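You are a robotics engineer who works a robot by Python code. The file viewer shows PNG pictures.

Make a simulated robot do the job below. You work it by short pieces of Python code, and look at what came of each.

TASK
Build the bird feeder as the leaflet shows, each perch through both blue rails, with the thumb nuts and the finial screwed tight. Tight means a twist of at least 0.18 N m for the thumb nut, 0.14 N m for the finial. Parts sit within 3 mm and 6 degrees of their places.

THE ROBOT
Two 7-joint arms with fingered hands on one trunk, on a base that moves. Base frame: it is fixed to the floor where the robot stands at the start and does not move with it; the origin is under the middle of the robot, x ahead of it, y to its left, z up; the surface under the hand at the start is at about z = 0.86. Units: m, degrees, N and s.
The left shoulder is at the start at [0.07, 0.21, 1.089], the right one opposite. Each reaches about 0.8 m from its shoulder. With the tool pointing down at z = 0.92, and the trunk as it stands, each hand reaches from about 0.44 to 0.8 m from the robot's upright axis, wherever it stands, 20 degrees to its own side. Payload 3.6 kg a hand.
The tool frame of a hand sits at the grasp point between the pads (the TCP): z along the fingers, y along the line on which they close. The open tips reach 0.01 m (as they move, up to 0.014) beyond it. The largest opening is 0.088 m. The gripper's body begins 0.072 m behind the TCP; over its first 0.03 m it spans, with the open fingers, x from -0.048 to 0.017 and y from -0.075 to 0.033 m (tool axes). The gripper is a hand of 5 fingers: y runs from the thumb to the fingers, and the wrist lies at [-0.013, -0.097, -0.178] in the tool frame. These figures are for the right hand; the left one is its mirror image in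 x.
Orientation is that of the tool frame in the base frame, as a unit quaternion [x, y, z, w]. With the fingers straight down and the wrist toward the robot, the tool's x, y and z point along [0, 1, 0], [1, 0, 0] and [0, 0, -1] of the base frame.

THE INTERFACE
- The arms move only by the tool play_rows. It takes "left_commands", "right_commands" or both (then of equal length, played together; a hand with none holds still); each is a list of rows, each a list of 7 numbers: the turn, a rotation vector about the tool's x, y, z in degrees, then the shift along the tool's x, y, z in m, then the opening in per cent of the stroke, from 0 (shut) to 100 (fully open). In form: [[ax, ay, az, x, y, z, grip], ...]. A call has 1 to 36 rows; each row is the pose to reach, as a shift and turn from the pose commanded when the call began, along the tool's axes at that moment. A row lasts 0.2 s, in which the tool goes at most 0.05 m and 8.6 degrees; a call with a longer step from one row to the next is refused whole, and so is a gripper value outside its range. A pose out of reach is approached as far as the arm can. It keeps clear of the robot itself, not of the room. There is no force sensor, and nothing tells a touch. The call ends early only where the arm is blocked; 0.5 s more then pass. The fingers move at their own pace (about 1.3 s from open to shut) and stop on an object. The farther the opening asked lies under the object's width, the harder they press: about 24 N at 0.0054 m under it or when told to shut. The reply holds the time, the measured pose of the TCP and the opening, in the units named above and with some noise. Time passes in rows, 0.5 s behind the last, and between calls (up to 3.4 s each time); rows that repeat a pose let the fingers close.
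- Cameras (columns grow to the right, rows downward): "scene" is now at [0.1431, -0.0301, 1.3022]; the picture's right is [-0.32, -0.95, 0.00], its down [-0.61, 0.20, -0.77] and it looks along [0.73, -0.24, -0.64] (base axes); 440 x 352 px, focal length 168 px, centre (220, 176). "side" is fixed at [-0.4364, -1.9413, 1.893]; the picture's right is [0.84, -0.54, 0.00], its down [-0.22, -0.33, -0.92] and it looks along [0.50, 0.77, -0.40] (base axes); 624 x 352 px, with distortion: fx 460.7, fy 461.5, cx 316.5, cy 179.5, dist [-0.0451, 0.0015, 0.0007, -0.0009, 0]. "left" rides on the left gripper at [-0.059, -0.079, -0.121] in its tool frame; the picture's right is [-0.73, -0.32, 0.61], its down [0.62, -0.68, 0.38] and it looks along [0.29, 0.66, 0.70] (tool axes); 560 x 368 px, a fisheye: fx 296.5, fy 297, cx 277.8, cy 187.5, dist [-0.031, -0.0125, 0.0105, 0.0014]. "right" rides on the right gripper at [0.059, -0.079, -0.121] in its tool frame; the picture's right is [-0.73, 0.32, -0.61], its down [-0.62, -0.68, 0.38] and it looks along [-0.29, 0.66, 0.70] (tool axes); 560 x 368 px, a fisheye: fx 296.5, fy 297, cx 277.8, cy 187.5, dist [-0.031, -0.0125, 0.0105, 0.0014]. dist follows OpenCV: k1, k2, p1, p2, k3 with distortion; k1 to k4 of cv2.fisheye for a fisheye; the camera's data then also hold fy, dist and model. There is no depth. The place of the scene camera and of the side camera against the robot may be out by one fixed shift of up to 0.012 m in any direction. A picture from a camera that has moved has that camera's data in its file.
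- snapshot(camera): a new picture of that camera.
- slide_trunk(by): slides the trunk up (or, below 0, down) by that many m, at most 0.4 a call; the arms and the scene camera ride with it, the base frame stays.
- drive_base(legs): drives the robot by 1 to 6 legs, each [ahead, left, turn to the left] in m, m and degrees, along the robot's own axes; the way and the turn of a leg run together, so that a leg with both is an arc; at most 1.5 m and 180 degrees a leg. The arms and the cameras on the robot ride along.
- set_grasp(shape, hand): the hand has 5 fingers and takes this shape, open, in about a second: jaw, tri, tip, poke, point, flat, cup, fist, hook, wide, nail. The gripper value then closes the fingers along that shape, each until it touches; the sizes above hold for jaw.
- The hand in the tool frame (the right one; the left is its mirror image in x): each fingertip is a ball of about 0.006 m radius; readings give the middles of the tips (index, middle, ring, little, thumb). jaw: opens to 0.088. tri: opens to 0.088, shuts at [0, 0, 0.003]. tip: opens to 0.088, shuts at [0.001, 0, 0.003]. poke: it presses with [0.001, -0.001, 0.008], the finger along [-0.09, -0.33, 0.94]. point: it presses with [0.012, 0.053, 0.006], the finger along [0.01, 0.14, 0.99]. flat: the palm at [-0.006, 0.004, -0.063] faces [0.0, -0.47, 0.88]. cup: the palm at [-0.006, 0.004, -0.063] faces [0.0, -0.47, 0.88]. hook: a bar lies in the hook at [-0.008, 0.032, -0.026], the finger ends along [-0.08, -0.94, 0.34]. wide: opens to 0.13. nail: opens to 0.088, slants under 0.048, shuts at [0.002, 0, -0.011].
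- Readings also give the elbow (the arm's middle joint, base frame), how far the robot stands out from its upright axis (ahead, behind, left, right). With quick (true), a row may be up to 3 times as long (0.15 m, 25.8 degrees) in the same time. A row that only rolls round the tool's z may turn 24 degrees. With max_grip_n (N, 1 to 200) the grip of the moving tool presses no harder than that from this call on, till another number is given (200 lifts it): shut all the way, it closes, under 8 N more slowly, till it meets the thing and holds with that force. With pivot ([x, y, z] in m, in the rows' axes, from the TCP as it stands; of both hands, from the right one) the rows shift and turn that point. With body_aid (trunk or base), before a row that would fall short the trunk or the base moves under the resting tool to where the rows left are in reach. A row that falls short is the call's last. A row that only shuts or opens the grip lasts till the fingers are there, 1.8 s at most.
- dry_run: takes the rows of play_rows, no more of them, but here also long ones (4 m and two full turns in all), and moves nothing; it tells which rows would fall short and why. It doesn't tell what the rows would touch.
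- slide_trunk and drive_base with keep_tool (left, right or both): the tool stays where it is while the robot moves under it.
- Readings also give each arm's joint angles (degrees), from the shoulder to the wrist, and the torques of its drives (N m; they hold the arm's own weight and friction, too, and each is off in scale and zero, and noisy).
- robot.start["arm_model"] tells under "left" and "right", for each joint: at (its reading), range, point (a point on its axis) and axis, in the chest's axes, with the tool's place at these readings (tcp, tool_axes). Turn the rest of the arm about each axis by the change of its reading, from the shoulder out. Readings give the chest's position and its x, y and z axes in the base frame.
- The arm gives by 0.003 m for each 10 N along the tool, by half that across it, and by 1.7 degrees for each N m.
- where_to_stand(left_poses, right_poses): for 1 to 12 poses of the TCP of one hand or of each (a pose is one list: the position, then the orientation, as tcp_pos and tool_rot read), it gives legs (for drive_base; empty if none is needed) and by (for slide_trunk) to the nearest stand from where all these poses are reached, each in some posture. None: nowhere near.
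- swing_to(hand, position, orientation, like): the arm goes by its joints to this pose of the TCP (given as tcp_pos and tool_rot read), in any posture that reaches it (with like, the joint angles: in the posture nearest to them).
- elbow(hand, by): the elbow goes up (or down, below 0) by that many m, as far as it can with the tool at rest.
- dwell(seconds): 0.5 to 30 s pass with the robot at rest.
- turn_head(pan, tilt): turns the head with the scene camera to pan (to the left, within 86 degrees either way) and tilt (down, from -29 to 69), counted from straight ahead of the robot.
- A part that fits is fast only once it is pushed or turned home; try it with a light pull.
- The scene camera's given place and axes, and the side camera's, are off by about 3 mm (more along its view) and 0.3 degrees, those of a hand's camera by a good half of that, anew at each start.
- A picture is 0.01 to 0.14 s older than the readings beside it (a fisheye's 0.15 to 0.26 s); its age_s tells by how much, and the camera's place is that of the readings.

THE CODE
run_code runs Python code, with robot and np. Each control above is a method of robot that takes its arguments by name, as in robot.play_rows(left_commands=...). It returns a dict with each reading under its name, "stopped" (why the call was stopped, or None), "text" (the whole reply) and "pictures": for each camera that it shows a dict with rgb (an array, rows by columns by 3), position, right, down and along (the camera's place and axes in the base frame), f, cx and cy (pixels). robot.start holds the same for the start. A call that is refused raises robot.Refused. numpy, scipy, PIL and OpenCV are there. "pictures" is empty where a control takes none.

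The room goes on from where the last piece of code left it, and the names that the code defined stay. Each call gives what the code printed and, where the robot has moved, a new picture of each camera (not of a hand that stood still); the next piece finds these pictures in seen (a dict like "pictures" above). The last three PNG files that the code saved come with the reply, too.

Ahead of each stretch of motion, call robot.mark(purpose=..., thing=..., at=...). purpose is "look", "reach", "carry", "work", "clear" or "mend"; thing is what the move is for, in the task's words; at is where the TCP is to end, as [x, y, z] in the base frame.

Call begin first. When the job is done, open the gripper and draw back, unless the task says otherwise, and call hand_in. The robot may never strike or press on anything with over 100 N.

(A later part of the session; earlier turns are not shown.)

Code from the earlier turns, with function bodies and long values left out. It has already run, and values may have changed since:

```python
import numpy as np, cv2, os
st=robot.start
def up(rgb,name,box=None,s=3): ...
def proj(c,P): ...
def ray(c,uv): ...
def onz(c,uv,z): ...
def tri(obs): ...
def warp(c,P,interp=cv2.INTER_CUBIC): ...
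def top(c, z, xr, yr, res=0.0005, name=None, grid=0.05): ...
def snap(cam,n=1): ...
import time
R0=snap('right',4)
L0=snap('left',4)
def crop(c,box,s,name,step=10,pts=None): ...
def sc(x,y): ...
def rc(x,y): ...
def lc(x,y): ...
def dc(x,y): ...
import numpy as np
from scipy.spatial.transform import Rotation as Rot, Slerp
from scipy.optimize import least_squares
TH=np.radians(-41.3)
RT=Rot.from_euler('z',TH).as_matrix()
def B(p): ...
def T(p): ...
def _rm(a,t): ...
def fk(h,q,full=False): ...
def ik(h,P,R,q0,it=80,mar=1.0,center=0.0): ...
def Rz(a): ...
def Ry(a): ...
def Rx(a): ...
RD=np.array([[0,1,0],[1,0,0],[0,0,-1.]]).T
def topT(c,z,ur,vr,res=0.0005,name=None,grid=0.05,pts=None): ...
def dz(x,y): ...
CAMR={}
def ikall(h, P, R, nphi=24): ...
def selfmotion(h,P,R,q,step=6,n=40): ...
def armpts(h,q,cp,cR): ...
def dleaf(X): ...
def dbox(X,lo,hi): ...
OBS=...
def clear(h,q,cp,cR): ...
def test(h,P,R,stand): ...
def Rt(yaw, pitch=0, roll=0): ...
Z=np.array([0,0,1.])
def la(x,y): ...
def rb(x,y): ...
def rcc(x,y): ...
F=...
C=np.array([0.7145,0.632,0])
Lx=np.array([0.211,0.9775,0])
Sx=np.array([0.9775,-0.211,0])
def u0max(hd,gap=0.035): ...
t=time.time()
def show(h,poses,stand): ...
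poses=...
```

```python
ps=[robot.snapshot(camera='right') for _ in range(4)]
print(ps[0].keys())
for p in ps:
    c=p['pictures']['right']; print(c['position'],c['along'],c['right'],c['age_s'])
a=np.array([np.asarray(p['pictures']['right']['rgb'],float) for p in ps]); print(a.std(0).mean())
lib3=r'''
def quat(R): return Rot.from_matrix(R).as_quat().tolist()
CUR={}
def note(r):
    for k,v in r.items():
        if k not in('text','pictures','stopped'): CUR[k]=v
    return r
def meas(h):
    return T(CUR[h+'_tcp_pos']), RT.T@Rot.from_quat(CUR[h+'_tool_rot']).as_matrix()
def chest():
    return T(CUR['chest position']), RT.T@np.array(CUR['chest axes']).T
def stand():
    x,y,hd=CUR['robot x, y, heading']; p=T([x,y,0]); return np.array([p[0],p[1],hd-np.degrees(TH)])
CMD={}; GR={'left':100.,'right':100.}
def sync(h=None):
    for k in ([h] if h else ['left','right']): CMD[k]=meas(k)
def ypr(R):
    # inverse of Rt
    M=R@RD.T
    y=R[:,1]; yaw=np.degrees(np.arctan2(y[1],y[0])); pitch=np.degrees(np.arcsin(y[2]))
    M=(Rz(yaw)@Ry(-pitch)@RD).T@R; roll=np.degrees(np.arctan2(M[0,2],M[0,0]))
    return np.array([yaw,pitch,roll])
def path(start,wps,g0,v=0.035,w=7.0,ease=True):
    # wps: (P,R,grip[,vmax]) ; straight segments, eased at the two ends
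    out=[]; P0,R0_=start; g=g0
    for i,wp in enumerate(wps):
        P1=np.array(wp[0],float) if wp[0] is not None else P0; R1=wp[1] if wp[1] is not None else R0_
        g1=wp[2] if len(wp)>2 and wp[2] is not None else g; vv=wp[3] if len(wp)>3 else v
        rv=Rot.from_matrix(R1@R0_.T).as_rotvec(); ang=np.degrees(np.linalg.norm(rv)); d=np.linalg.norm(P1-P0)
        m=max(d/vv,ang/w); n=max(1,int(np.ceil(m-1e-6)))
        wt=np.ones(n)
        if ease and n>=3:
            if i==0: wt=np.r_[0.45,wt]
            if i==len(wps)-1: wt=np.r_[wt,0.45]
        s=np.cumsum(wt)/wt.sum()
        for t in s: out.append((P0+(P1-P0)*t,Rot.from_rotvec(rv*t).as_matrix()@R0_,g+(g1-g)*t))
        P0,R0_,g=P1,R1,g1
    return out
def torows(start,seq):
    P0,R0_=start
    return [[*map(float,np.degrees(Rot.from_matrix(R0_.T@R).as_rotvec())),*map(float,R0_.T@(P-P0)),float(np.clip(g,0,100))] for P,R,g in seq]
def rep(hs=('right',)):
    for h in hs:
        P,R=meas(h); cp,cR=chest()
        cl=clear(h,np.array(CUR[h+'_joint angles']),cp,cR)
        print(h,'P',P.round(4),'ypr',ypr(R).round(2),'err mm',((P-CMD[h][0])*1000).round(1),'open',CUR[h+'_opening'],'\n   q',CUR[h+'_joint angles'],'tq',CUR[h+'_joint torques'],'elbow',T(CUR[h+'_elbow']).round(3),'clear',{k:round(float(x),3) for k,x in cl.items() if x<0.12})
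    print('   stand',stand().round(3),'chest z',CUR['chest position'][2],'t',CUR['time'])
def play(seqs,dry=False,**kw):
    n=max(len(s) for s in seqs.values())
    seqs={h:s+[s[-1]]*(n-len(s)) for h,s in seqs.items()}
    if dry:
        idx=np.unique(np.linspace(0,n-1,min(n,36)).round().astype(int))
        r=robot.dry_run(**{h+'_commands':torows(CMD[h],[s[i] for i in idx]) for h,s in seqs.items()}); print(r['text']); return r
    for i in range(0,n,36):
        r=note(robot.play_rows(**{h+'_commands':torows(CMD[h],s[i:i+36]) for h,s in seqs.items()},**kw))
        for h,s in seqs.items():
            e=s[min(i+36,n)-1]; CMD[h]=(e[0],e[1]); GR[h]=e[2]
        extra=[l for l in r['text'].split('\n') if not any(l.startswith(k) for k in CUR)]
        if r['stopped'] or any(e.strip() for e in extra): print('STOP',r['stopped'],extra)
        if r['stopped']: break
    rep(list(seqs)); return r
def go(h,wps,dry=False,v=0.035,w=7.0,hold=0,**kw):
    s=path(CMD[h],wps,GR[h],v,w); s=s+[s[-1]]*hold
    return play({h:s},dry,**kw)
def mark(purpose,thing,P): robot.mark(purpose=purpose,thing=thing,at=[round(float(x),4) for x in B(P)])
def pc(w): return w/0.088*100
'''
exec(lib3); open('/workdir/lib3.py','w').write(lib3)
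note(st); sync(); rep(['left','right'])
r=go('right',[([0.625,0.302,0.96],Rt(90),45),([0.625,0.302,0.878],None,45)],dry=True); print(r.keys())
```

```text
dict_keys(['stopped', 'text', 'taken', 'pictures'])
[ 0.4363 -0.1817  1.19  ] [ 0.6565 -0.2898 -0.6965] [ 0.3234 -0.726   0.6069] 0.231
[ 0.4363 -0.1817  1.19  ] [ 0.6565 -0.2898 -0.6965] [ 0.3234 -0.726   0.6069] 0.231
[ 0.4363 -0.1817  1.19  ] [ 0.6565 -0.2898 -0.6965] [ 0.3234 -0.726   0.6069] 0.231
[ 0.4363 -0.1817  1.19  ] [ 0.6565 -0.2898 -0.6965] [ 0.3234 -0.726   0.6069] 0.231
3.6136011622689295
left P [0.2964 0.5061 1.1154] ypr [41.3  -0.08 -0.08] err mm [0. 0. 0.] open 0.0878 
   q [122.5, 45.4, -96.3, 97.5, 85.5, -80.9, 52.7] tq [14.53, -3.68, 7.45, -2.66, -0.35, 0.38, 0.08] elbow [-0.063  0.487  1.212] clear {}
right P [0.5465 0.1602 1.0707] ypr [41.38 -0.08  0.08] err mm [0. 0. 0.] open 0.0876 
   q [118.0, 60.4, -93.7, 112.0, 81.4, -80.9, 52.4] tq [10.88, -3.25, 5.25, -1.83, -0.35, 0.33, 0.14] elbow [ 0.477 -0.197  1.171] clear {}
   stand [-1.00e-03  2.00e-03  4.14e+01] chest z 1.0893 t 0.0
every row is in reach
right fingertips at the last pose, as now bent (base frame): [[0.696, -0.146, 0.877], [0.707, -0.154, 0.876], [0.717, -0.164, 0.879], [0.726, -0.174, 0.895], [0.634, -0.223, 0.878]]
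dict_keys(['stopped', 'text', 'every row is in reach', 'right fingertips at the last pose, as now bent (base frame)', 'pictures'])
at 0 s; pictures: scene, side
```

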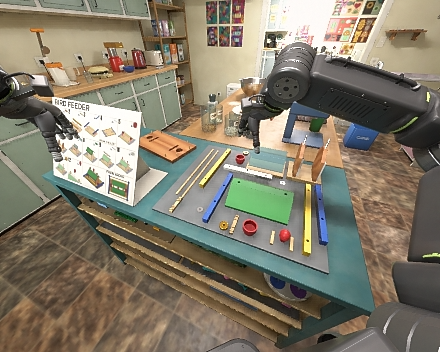

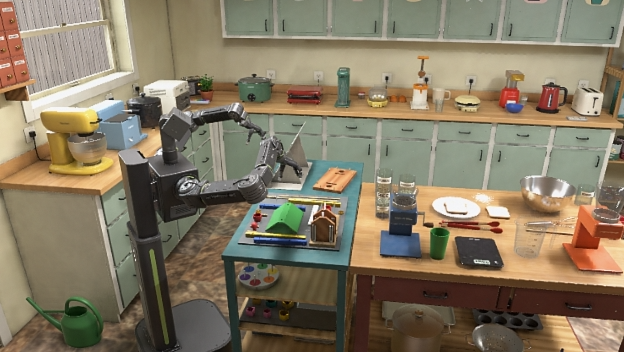

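```python
VIEWS={'R0':R0,'L0':L0}
def view(name,cam='right',n=3):
    c=snap(cam,n)
    if cam in('left','right'):
        c['tcp']=meas(cam); c['tips']=np.array(CUR[cam+'_fingertips']); c['hand']=cam
    VIEWS[name]=c; return c
def camtool(c):
    P,R=c['tcp']; return (R.T@(T(c['position'])-P)).round(4),(R.T@T(c['along'])).round(4),(R.T@T(c['right'])).round(4)
mark('reach','yellow rail',[0.622,0.302,0.878])
t=time.time()
r=go('right',[([0.622,0.302,0.97],Rt(90),42)])
print(time.time()-t); print(r['text'])
c=view('y1a'); print(camtool(c))
crop(c,(0,0,560,368),2.6,'a.png',20)
```

```text
right P [0.6221 0.3019 0.972 ] ypr [90.08 -0.17 -0.19] err mm [ 0.1 -0.1  2. ] open 0.0366 
   q [96.8, 35.6, -90.5, 61.6, 108.1, -61.6, -25.9] tq [16.99, -0.17, 5.25, 0.04, 0.2, 0.37, 0.16] elbow [ 0.492 -0.051  1.12 ] clear {'gables': 0.117, 'panes': 0.116}
   stand [-1.00e-03  2.00e-03  4.14e+01] chest z 1.0914 t 3.0
5.904743432998657
time: 3.0
left_tcp_pos: [0.557, 0.185, 1.1157]
left_tool_rot: [0.707, 0.707, -0.001, 0.0]
left_opening: 0.0878
left_shape: jaw
left_fingertips: [[-0.0045, 0.0489, 0.0019], [0.0084, 0.0499, 0.0028], [0.0235, 0.0506, 0.0003], [0.0352, 0.0481, -0.0158], [-0.0008, -0.0497, 0.0015]]
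left_joint angles: [122.5, 45.4, -96.4, 97.7, 85.5, -80.9, 52.8]
left_joint torques: [14.49, -3.67, 7.46, -2.86, -0.35, 0.39, 0.06]
left_elbow: [0.2699, 0.4091, 1.2157]
right_tcp_pos: [0.6666, -0.1838, 0.972]
right_tool_rot: [0.352, 0.936, -0.002, 0.001]
right_opening: 0.0366
right_shape: jaw
right_fingertips: [[0.0053, 0.0258, 0.0039], [-0.0085, 0.0245, 0.0026], [-0.0237, 0.0249, -0.0003], [-0.0355, 0.0265, -0.0099], [-0.0005, -0.0252, 0.0025]]
right_joint angles: [96.8, 35.6, -90.5, 61.6, 108.1, -61.6, -25.9]
right_joint torques: [16.99, -0.17, 5.25, 0.04, 0.2, 0.37, 0.16]
right_elbow: [0.3361, -0.3636, 1.1197]
right joints allow a turn about the tool's z of: [120.0, -30.0]
trunk travel left (down, up): [-0.625, 0.315]
robot x, y, heading: [0.0006, 0.002, 0.1]
stands out: [0.725, 0.267, 0.477, 0.428]
chest position: [0.0037, -0.0007, 1.0914]
chest axes: [[1.0, 0.0, -0.0034], [0.0, 1.0, 0.0], [0.0034, 0.0, 1.0]]
head pan, tilt: [-18.4, 39.9]
(array([ 0.0593, -0.0783, -0.1195]), array([-0.2921,  0.6564,  0.6955]), array([-0.7252,  0.3222, -0.6085]))
at 3 s; pictures: scene, right, side, a.png
```

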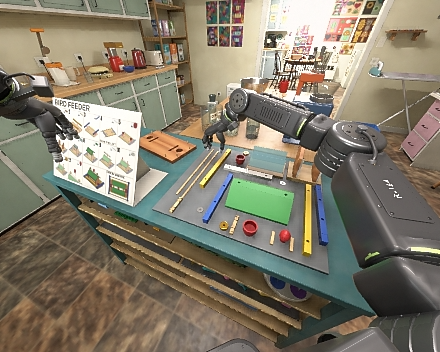

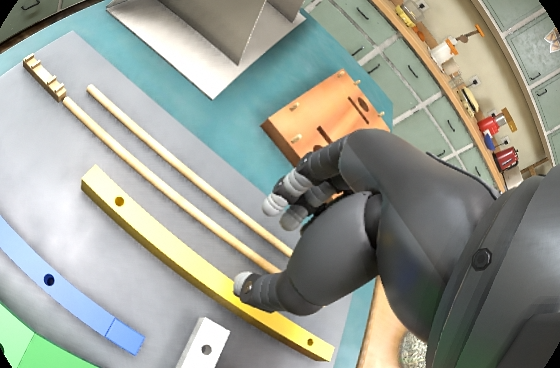

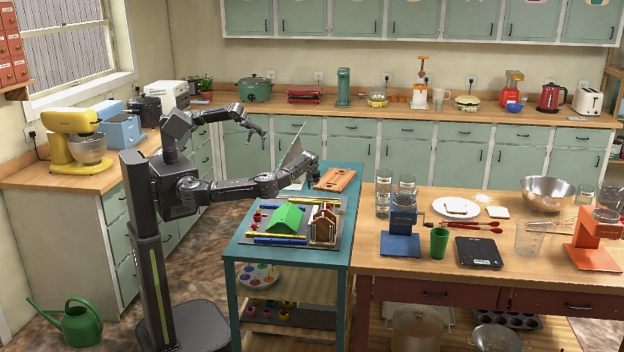

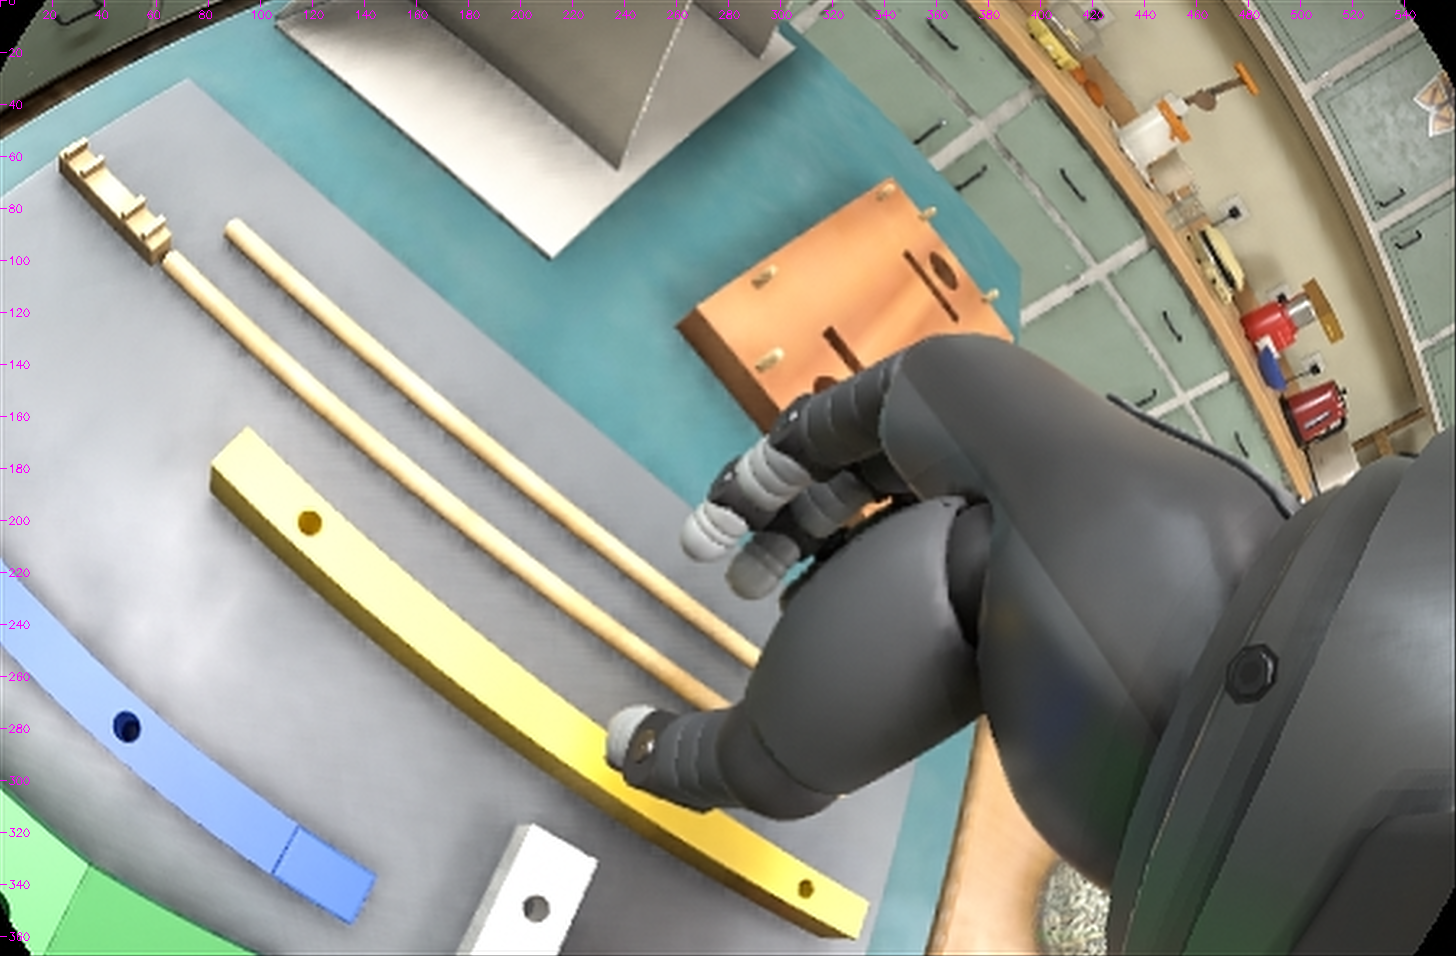

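```python
cl=snap('left',1); cl['tcp']=meas('left'); print(cl['position'],L0['position'],camtool(cl))
def blob(c,uv,r=6,dark=True,ch=None):
    # centroid of a dark/bright blob near uv
    g=np.asarray(c['rgb'],float); g=g.mean(2) if ch is None else g[...,ch]
    x,y=uv
    for _ in range(3):
        xs,ys=np.meshgrid(np.arange(-r,r+0.01,0.25),np.arange(-r,r+0.01,0.25))
        p=cv2.remap(g.astype(np.float32),(xs+x).astype(np.float32),(ys+y).astype(np.float32),cv2.INTER_LINEAR)
        rr=np.hypot(xs,ys); bg=np.median(p[(rr>r*0.85)&(rr<=r)])
        d=(bg-p) if dark else (p-bg); d[rr>r]=0
        hi=np.percentile(d[rr<r*0.45],35)
        w=np.clip(d/max(hi,1),0,1); w[w<0.3]=0
        x+=(w*xs).sum()/w.sum(); y+=(w*ys).sum()/w.sum()
    return np.array([x,y])
c=VIEWS['y1a']
def q26(x,y): return np.array([x/2.6,y/2.6])
OB={}
def ob(name,vw,uv): OB.setdefault(name,{})[vw]=np.array(uv,float)
ob('y1h1','y1a',blob(c,q26(310,522),7)); ob('y1h1','R0',blob(R0,rb(662,791),5)); ob('y1h1','L0',blob(L0,la(899,523),4.5))
ob('y1h2','y1a',blob(c,q26(806,888),5)); ob('y1h2','R0',blob(R0,rb(1322,781),4)); ob('y1h2','L0',blob(L0,la(743,66),3))
ob('b1h2','y1a',blob(c,q26(126,726),9)); ob('b1h2','R0',blob(R0,rcc(626,265),5.5))
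ob('wh1','y1a',blob(c,q26(537,908),8)); ob('wh1','R0',blob(R0,rcc(998,127),5)); ob('wh1','L0',blob(L0,la(944,242),4))
ob('standc','y1a',q26(552,258)); ob('standc','R0',rb(579,326)); ob('standc','L0',la(347,624))
ob('bNbot','y1a',q26(677,325)); ob('bNbot','R0',rb(757,290)); ob('bNbot','L0',la(271,468))
ob('b1c1','y1a',q26(377,878)); ob('b1c1','R0',rcc(884,192))
ob('b1c2','y1a',q26(351,924)); ob('b1c2','R0',rcc(897,247))
ob('wc1','y1a',q26(530,823)); ob('wc1','R0',rcc(938,58))
ob('wc2','y1a',q26(598,860)); ob('wc2','R0',rcc(1010,50))
ob('y1c1','y1a',q26(247,427)); ob('y1c1','R0',rb(525,763))
ob('y1c2','y1a',q26(211,465)); ob('y1c2','R0',rb(533,829))
ob('y1c3','y1a',q26(210,488)); ob('y1c3','R0',rb(524,864))
for k,o in OB.items():
    P,e=tri([(VIEWS[v],uv) for v,uv in o.items() if v!='L0']); print(k,T(P).round(4),e)
crop(c,(250,55,410,175),8,'a.png',10)
```

```text
[0.4796 0.1265 1.2367] [0.4792 0.1262 1.2363] (array([-0.0587, -0.0776, -0.1208]), array([0.2918, 0.6562, 0.6959]), array([-0.7247, -0.3231,  0.6086]))
y1h1 [0.5418 0.3047 0.8855] [array([ 0.1, -0.1]), array([0. , 0.1])]
y1h2 [0.7426 0.2966 0.8864] [array([-0.6, -0.7]), array([0.6, 0.1])]
b1h2 [0.534  0.2265 0.8863] [array([ 0. , -0.4]), array([0.2, 0.2])]
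wh1 [0.6564 0.2506 0.8764] [array([-0.3, -1. ]), array([0.5, 0.3])]
standc [0.5398 0.4781 0.8601] [array([-0.2,  0.2]), array([ 0.1, -0.2])]
bNbot [0.6039 0.5026 0.858 ] [array([-0.5,  0.3]), array([ 0.2, -0.4])]
b1c1 [0.6084 0.234  0.8869] [array([-0.2, -0.9]), array([0.4, 0.3])]
b1c2 [0.608  0.219  0.8863] [array([-0.3, -1.1]), array([0.5, 0.4])]
wc1 [0.643  0.2735 0.8768] [array([-0.1, -1.3]), array([0.5, 0.5])]
wc2 [0.668  0.2738 0.8774] [array([-0.2, -1. ]), array([0.5, 0.4])]
y1c1 [0.5089 0.3142 0.8855] [array([ 0.1, -0.3]), array([0. , 0.2])]
y1c2 [0.5088 0.2976 0.8858] [array([ 0. , -0.1]), array([0., 0.])]
y1c3 [0.5089 0.298  0.8676] [array([-0.2,  0.3]), array([-0.1, -0.3])]
at 3 s; pictures: a.png
```

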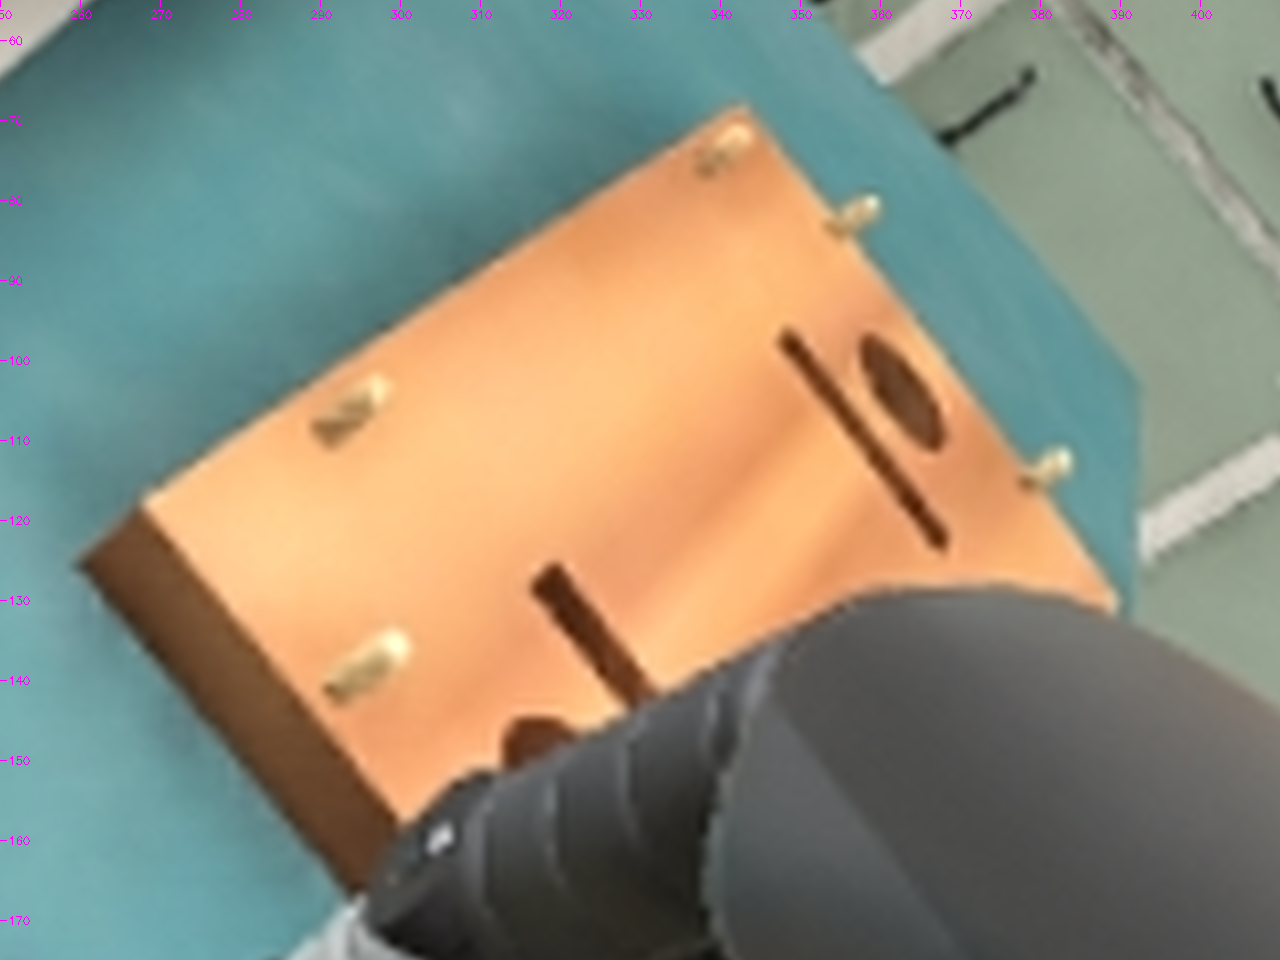

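```python
r=go('right',[([0.627,0.3013,0.905],Rt(87.7),38),([0.627,0.3013,0.8795],None,38,0.012)])
c=view('y1b'); print(camtool(c))
crop(c,(0,0,560,368),2.6,'a.png',20)
```

```text
right P [0.6262 0.3013 0.8793] ypr [8.787e+01 1.100e-01 4.000e-02] err mm [-0.8 -0.  -0.2] open 0.0341 
   q [87.7, 36.4, -92.0, 62.4, 105.6, -51.7, -26.4] tq [16.3, -0.47, 5.31, -0.29, 0.15, 0.48, 0.09] elbow [ 0.495 -0.058  1.077] clear {'gables': 0.076, 'panes': 0.035, 'table': 0.102}
   stand [-1.00e-03  2.00e-03  4.14e+01] chest z 1.0916 t 4.6
(array([ 0.0584, -0.0783, -0.1218]), array([-0.2884,  0.6571,  0.6965]), array([-0.7275,  0.3225, -0.6056]))
at 5 s; pictures: scene, right, side, a.png
```

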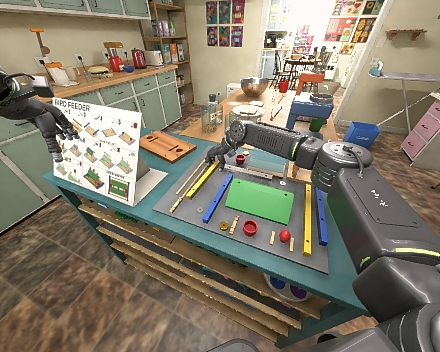

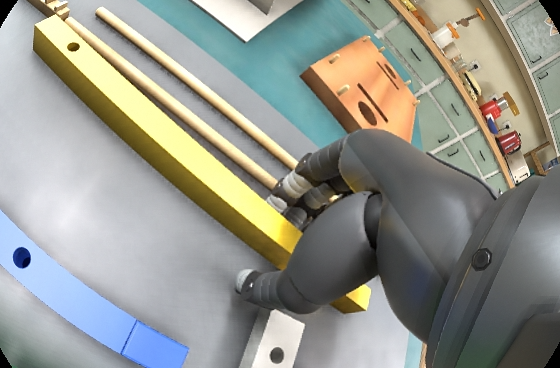

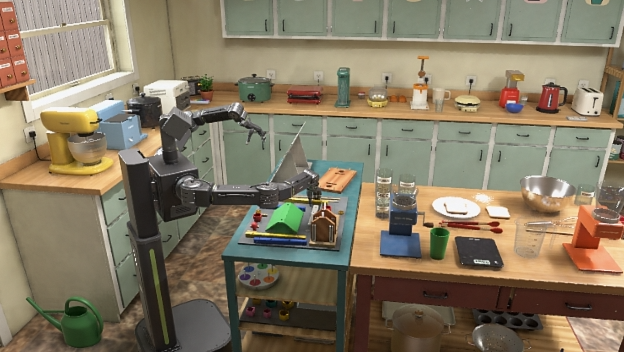

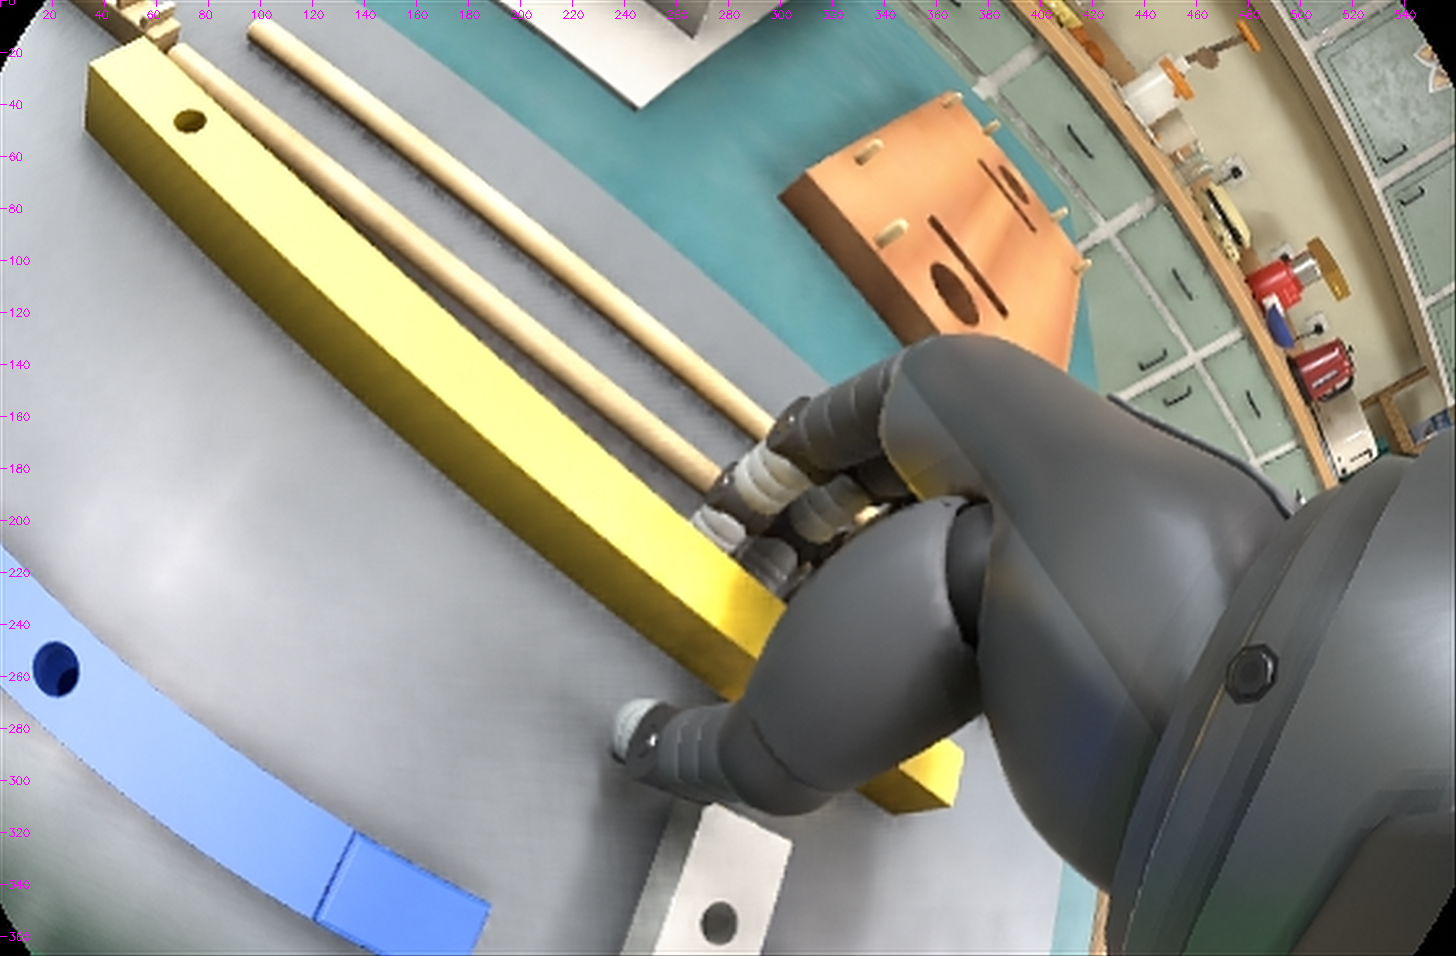

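```python
r=go('right',[(None,None,0)])
print(CUR['right_fingertips'])
c=view('y1c'); print(camtool(c))
mark('carry','yellow rail',C-0.072*Sx+0.888*Z)
r=go('right',[([0.627,0.3013,0.96],None,0)],v=0.025)
print(CUR['right_fingertips'])
c=view('y1d'); print(camtool(c))
crop(VIEWS['y1c'],(0,0,560,368),2.6,'a.png',20)
crop(c,(0,0,560,368),2.6,'b.png',20)
```

```text
right P [0.6263 0.3014 0.8797] ypr [8.787e+01 1.100e-01 4.000e-02] err mm [-0.7  0.1  0.2] open 0.0118 
   q [87.7, 36.4, -92.0, 62.4, 105.5, -51.7, -26.4] tq [16.04, -0.51, 4.9, -0.3, 0.14, 0.32, 0.11] elbow [ 0.495 -0.058  1.077] clear {'gables': 0.076, 'panes': 0.035, 'table': 0.102}
   stand [-1.00e-03  2.00e-03  4.14e+01] chest z 1.0916 t 6.2
[[0.0052, 0.0114, 0.004], [-0.0083, 0.0059, 0.0035], [-0.0227, 0.007, 0.0002], [-0.0353, 0.0042, -0.0095], [0.0004, -0.0194, 0.0021]]
(array([ 0.0585, -0.0783, -0.1217]), array([-0.2885,  0.657 ,  0.6965]), array([-0.7268,  0.3232, -0.6061]))
right P [0.6252 0.2983 0.9597] ypr [8.787e+01 1.100e-01 4.000e-02] err mm [-1.8 -3.  -0.3] open 0.0062 
   q [95.6, 36.6, -91.0, 62.7, 107.1, -59.4, -23.8] tq [17.1, -0.95, 5.34, -0.68, 0.3, 0.39, 0.07] elbow [ 0.493 -0.058  1.118] clear {'gables': 0.109, 'panes': 0.103}
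   stand [-1.00e-03  2.00e-03  4.14e+01] chest z 1.0928 t 7.8
[[0.0054, 0.0088, 0.0032], [-0.0083, 0.0063, 0.0029], [-0.0235, 0.0043, -0.0008], [-0.0366, 0.003, -0.0104], [0.0024, -0.0148, 0.002]]
(array([ 0.0573, -0.0776, -0.1213]), array([-0.2894,  0.6565,  0.6966]), array([-0.7266,  0.323 , -0.6063]))
at 8 s; pictures: scene, right, side, a.png, b.png
```

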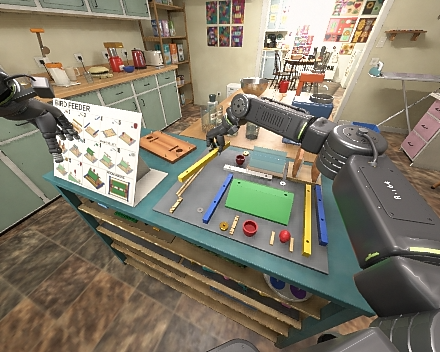

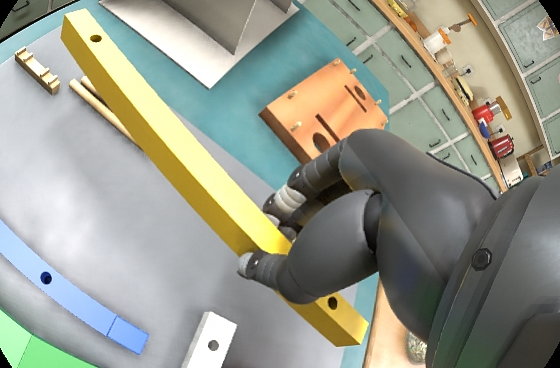

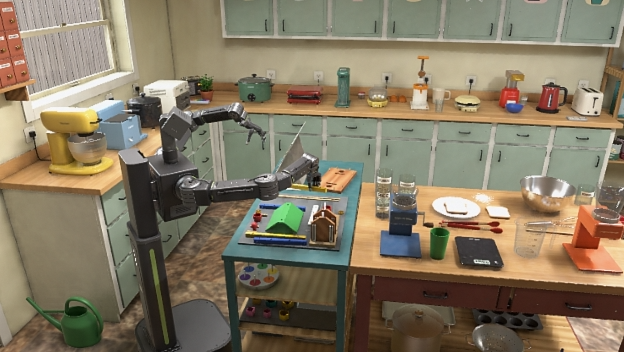

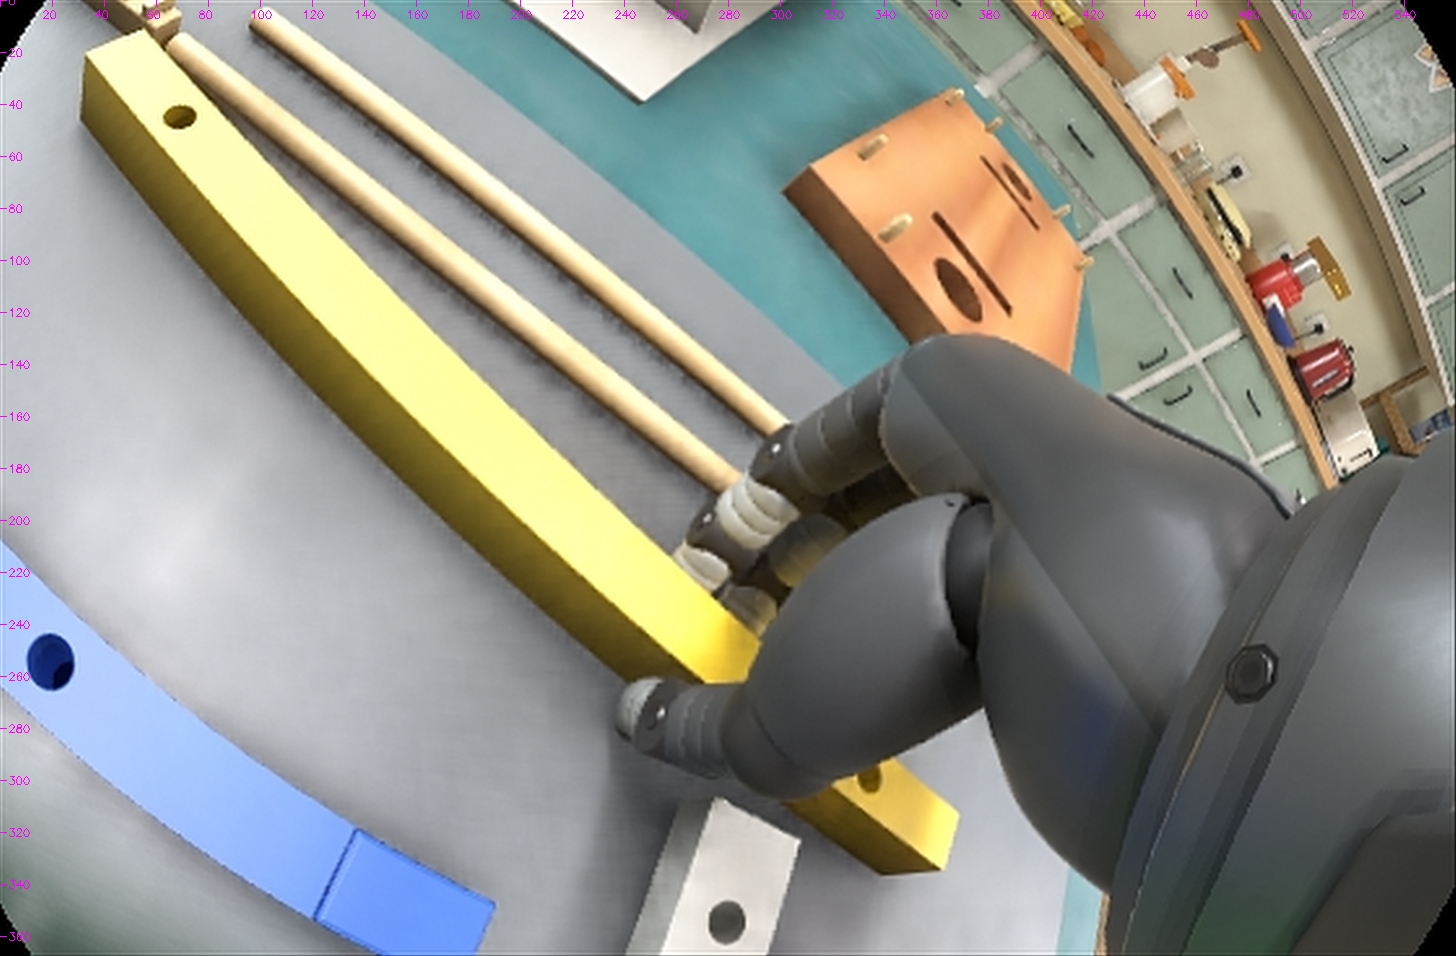

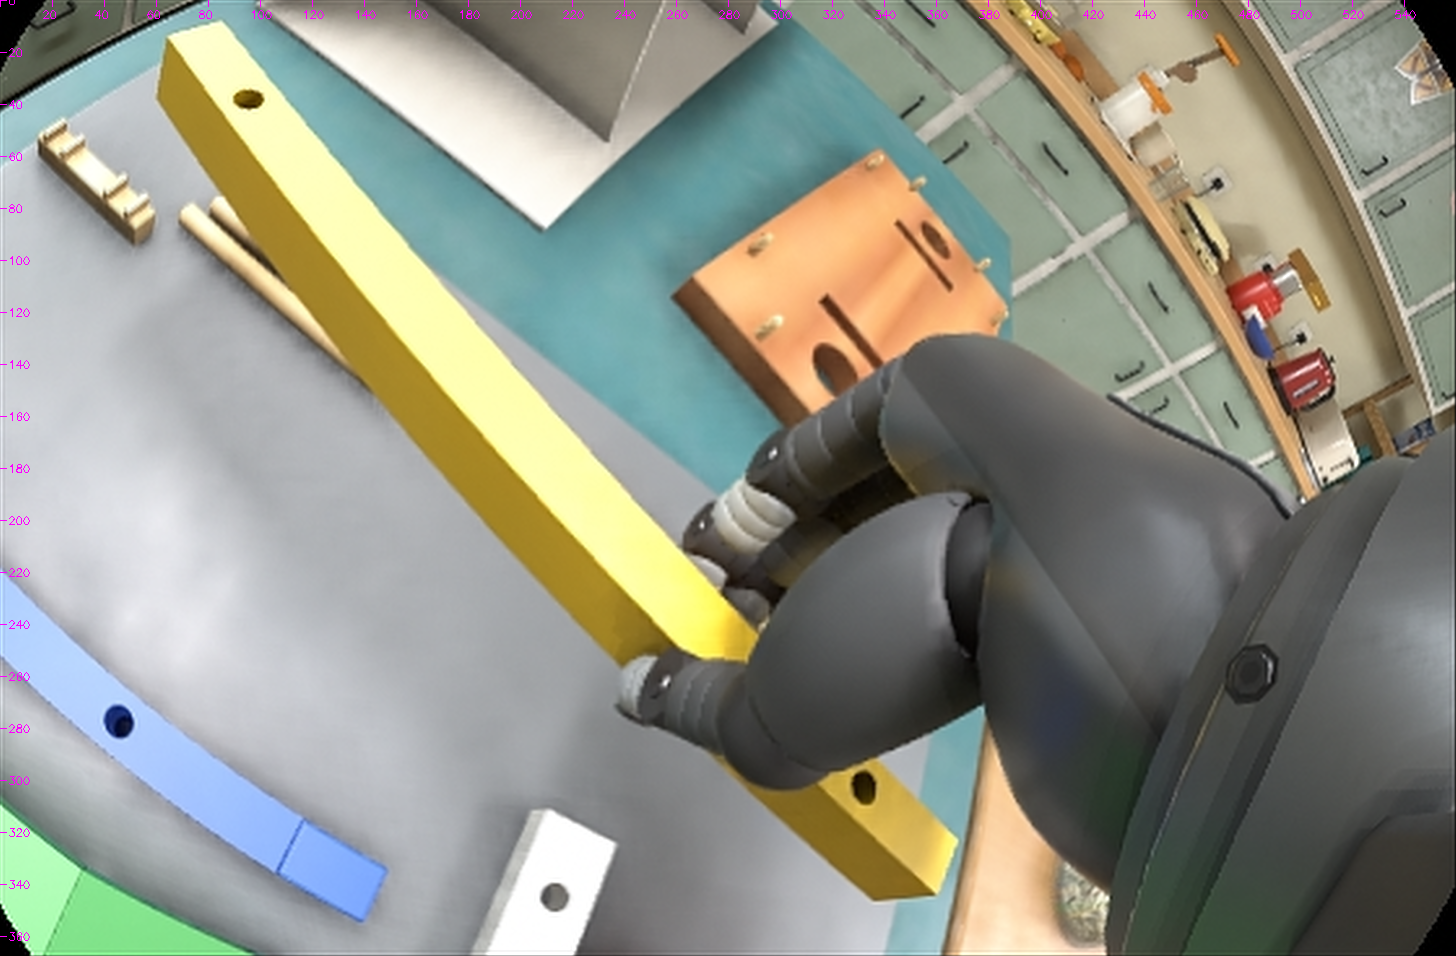

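```python
lib4=r'''
def camT(c):
    c2=dict(c)
    for k in ['position','right','down','along']: c2[k]=T(c[k])
    return c2
def camH(c,h='right'):
    # camera in the tool frame
    c2=dict(c); M=CAMR[h]; c2['position']=CAMP[h]; c2['right'],c2['down'],c2['along']=M[:,0],M[:,1],M[:,2]; return c2
def pnp(c,pts,uvs,P0,R0_,prior=None):
    pts=np.array(pts,float); uvs=np.array(uvs,float)
    def f(x):
        R=Rot.from_rotvec(x[3:]).as_matrix()@R0_
        e=(proj(c,pts@R.T+P0+x[:3])-uvs).ravel()
        return e if prior is None else np.r_[e,x/prior]
    s=least_squares(f,np.zeros(6),x_scale=[.001]*3+[.01]*3)
    return P0+s.x[:3],Rot.from_rotvec(s.x[3:]).as_matrix()@R0_,s.fun[:2*len(pts)].reshape(-1,2)
def eul(R): return Rot.from_matrix(R).as_euler('ZYX',degrees=True)
'''
exec(lib4); open('/workdir/lib4.py','w').write(lib4)
CAMP={'right':np.array([0.059,-0.079,-0.121]),'left':np.array([-0.059,-0.079,-0.121])}
np.set_printoptions(suppress=True,linewidth=160)
a,b,h=0.134,0.008,0.009
# rail frame = tool frame nominal: x along, y to the fingers, z down
for nm,pts,uvs in [('y1b',[(0.1,0,-h),(a,b,-h),(a,-b,-h),(a,-b,h),(-a,-b,-h),(-a,-b,h),(-a,b,-h)],[(190,120),(146,36),(89,63),(85,127),(950,807),(897,815),(964,750)]),
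 ('y1c',[(0.1,0,-h),(a,b,-h),(a,-b,-h),(a,-b,h),(-a,-b,-h),(-a,-b,h),(-a,b,-h),(-0.1,0,-h)],[(180,116),(143,28),(85,54),(80,118),(944,869),(884,875),(960,815),(869,777)]),
 ('y1d',[(0.1,0,-h),(a,b,-h),(a,-b,-h),(a,-b,h),(-a,-b,-h),(-a,-b,h),(-a,b,-h),(-0.1,0,-h)],[(248,98),(219,19),(166,36),(157,96),(936,896),(874,901),(958,842),(863,788)])]:
    P,R,e=pnp(camH(VIEWS[nm]),pts,np.array(uvs)/2.6,np.array([-0.015,0,0.003]),np.eye(3))
    print(nm,P.round(4),eul(R).round(2),e.round(1).tolist())
    print('  tips in rail frame',((VIEWS[nm]['tips']-P)@R).round(4).tolist())
c=snap('right',1); crop(c,(200,130,400,360),5,'a.png',20, proj(camH(c),np.array(CUR['right_fingertips'])))
crop(snap('scene',2),(150,110,280,230),9,'b.png',20)
```

```text
y1b [0.0532 0.0105 0.0053] [ 1.87 -1.18 -0.03] [[0.1, 0.6], [-0.8, 0.8], [0.2, 0.3], [0.3, -1.8], [0.5, -0.4], [-0.0, -0.1], [-0.3, 0.5]]
  tips in rail frame [[-0.0468, 0.0135, -0.0017], [-0.062, 0.0132, -0.0007], [-0.0753, 0.0152, -0.004], [-0.0887, 0.0168, -0.0138], [-0.0545, -0.032, -0.0017]]
y1c [0.0513 0.0002 0.0018] [ 4.91 -0.18 -0.55] [[0.6, 1.3], [-0.4, 0.3], [-0.4, -0.1], [0.0, -1.6], [-0.2, 0.9], [1.1, 0.1], [-0.1, -0.1], [-0.6, -0.9]]
  tips in rail frame [[-0.0449, 0.0151, 0.0025], [-0.0589, 0.0108, 0.002], [-0.0731, 0.0131, -0.0012], [-0.086, 0.0115, -0.0109], [-0.0524, -0.0151, 0.0004]]
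y1d [0.0517 0.008  0.0034] [12.04 -2.1  -0.82] [[0.3, 1.2], [0.3, 0.2], [-0.5, -0.0], [-0.2, -1.4], [-0.4, 0.6], [1.6, -0.1], [-0.2, 0.0], [-0.8, -0.6]]
  tips in rail frame [[-0.0451, 0.0104, 0.0016], [-0.059, 0.0108, 0.0018], [-0.0744, 0.0121, -0.0013], [-0.0878, 0.0137, -0.0104], [-0.053, -0.012, 0.0004]]
at 8 s; pictures: a.png, b.png
```

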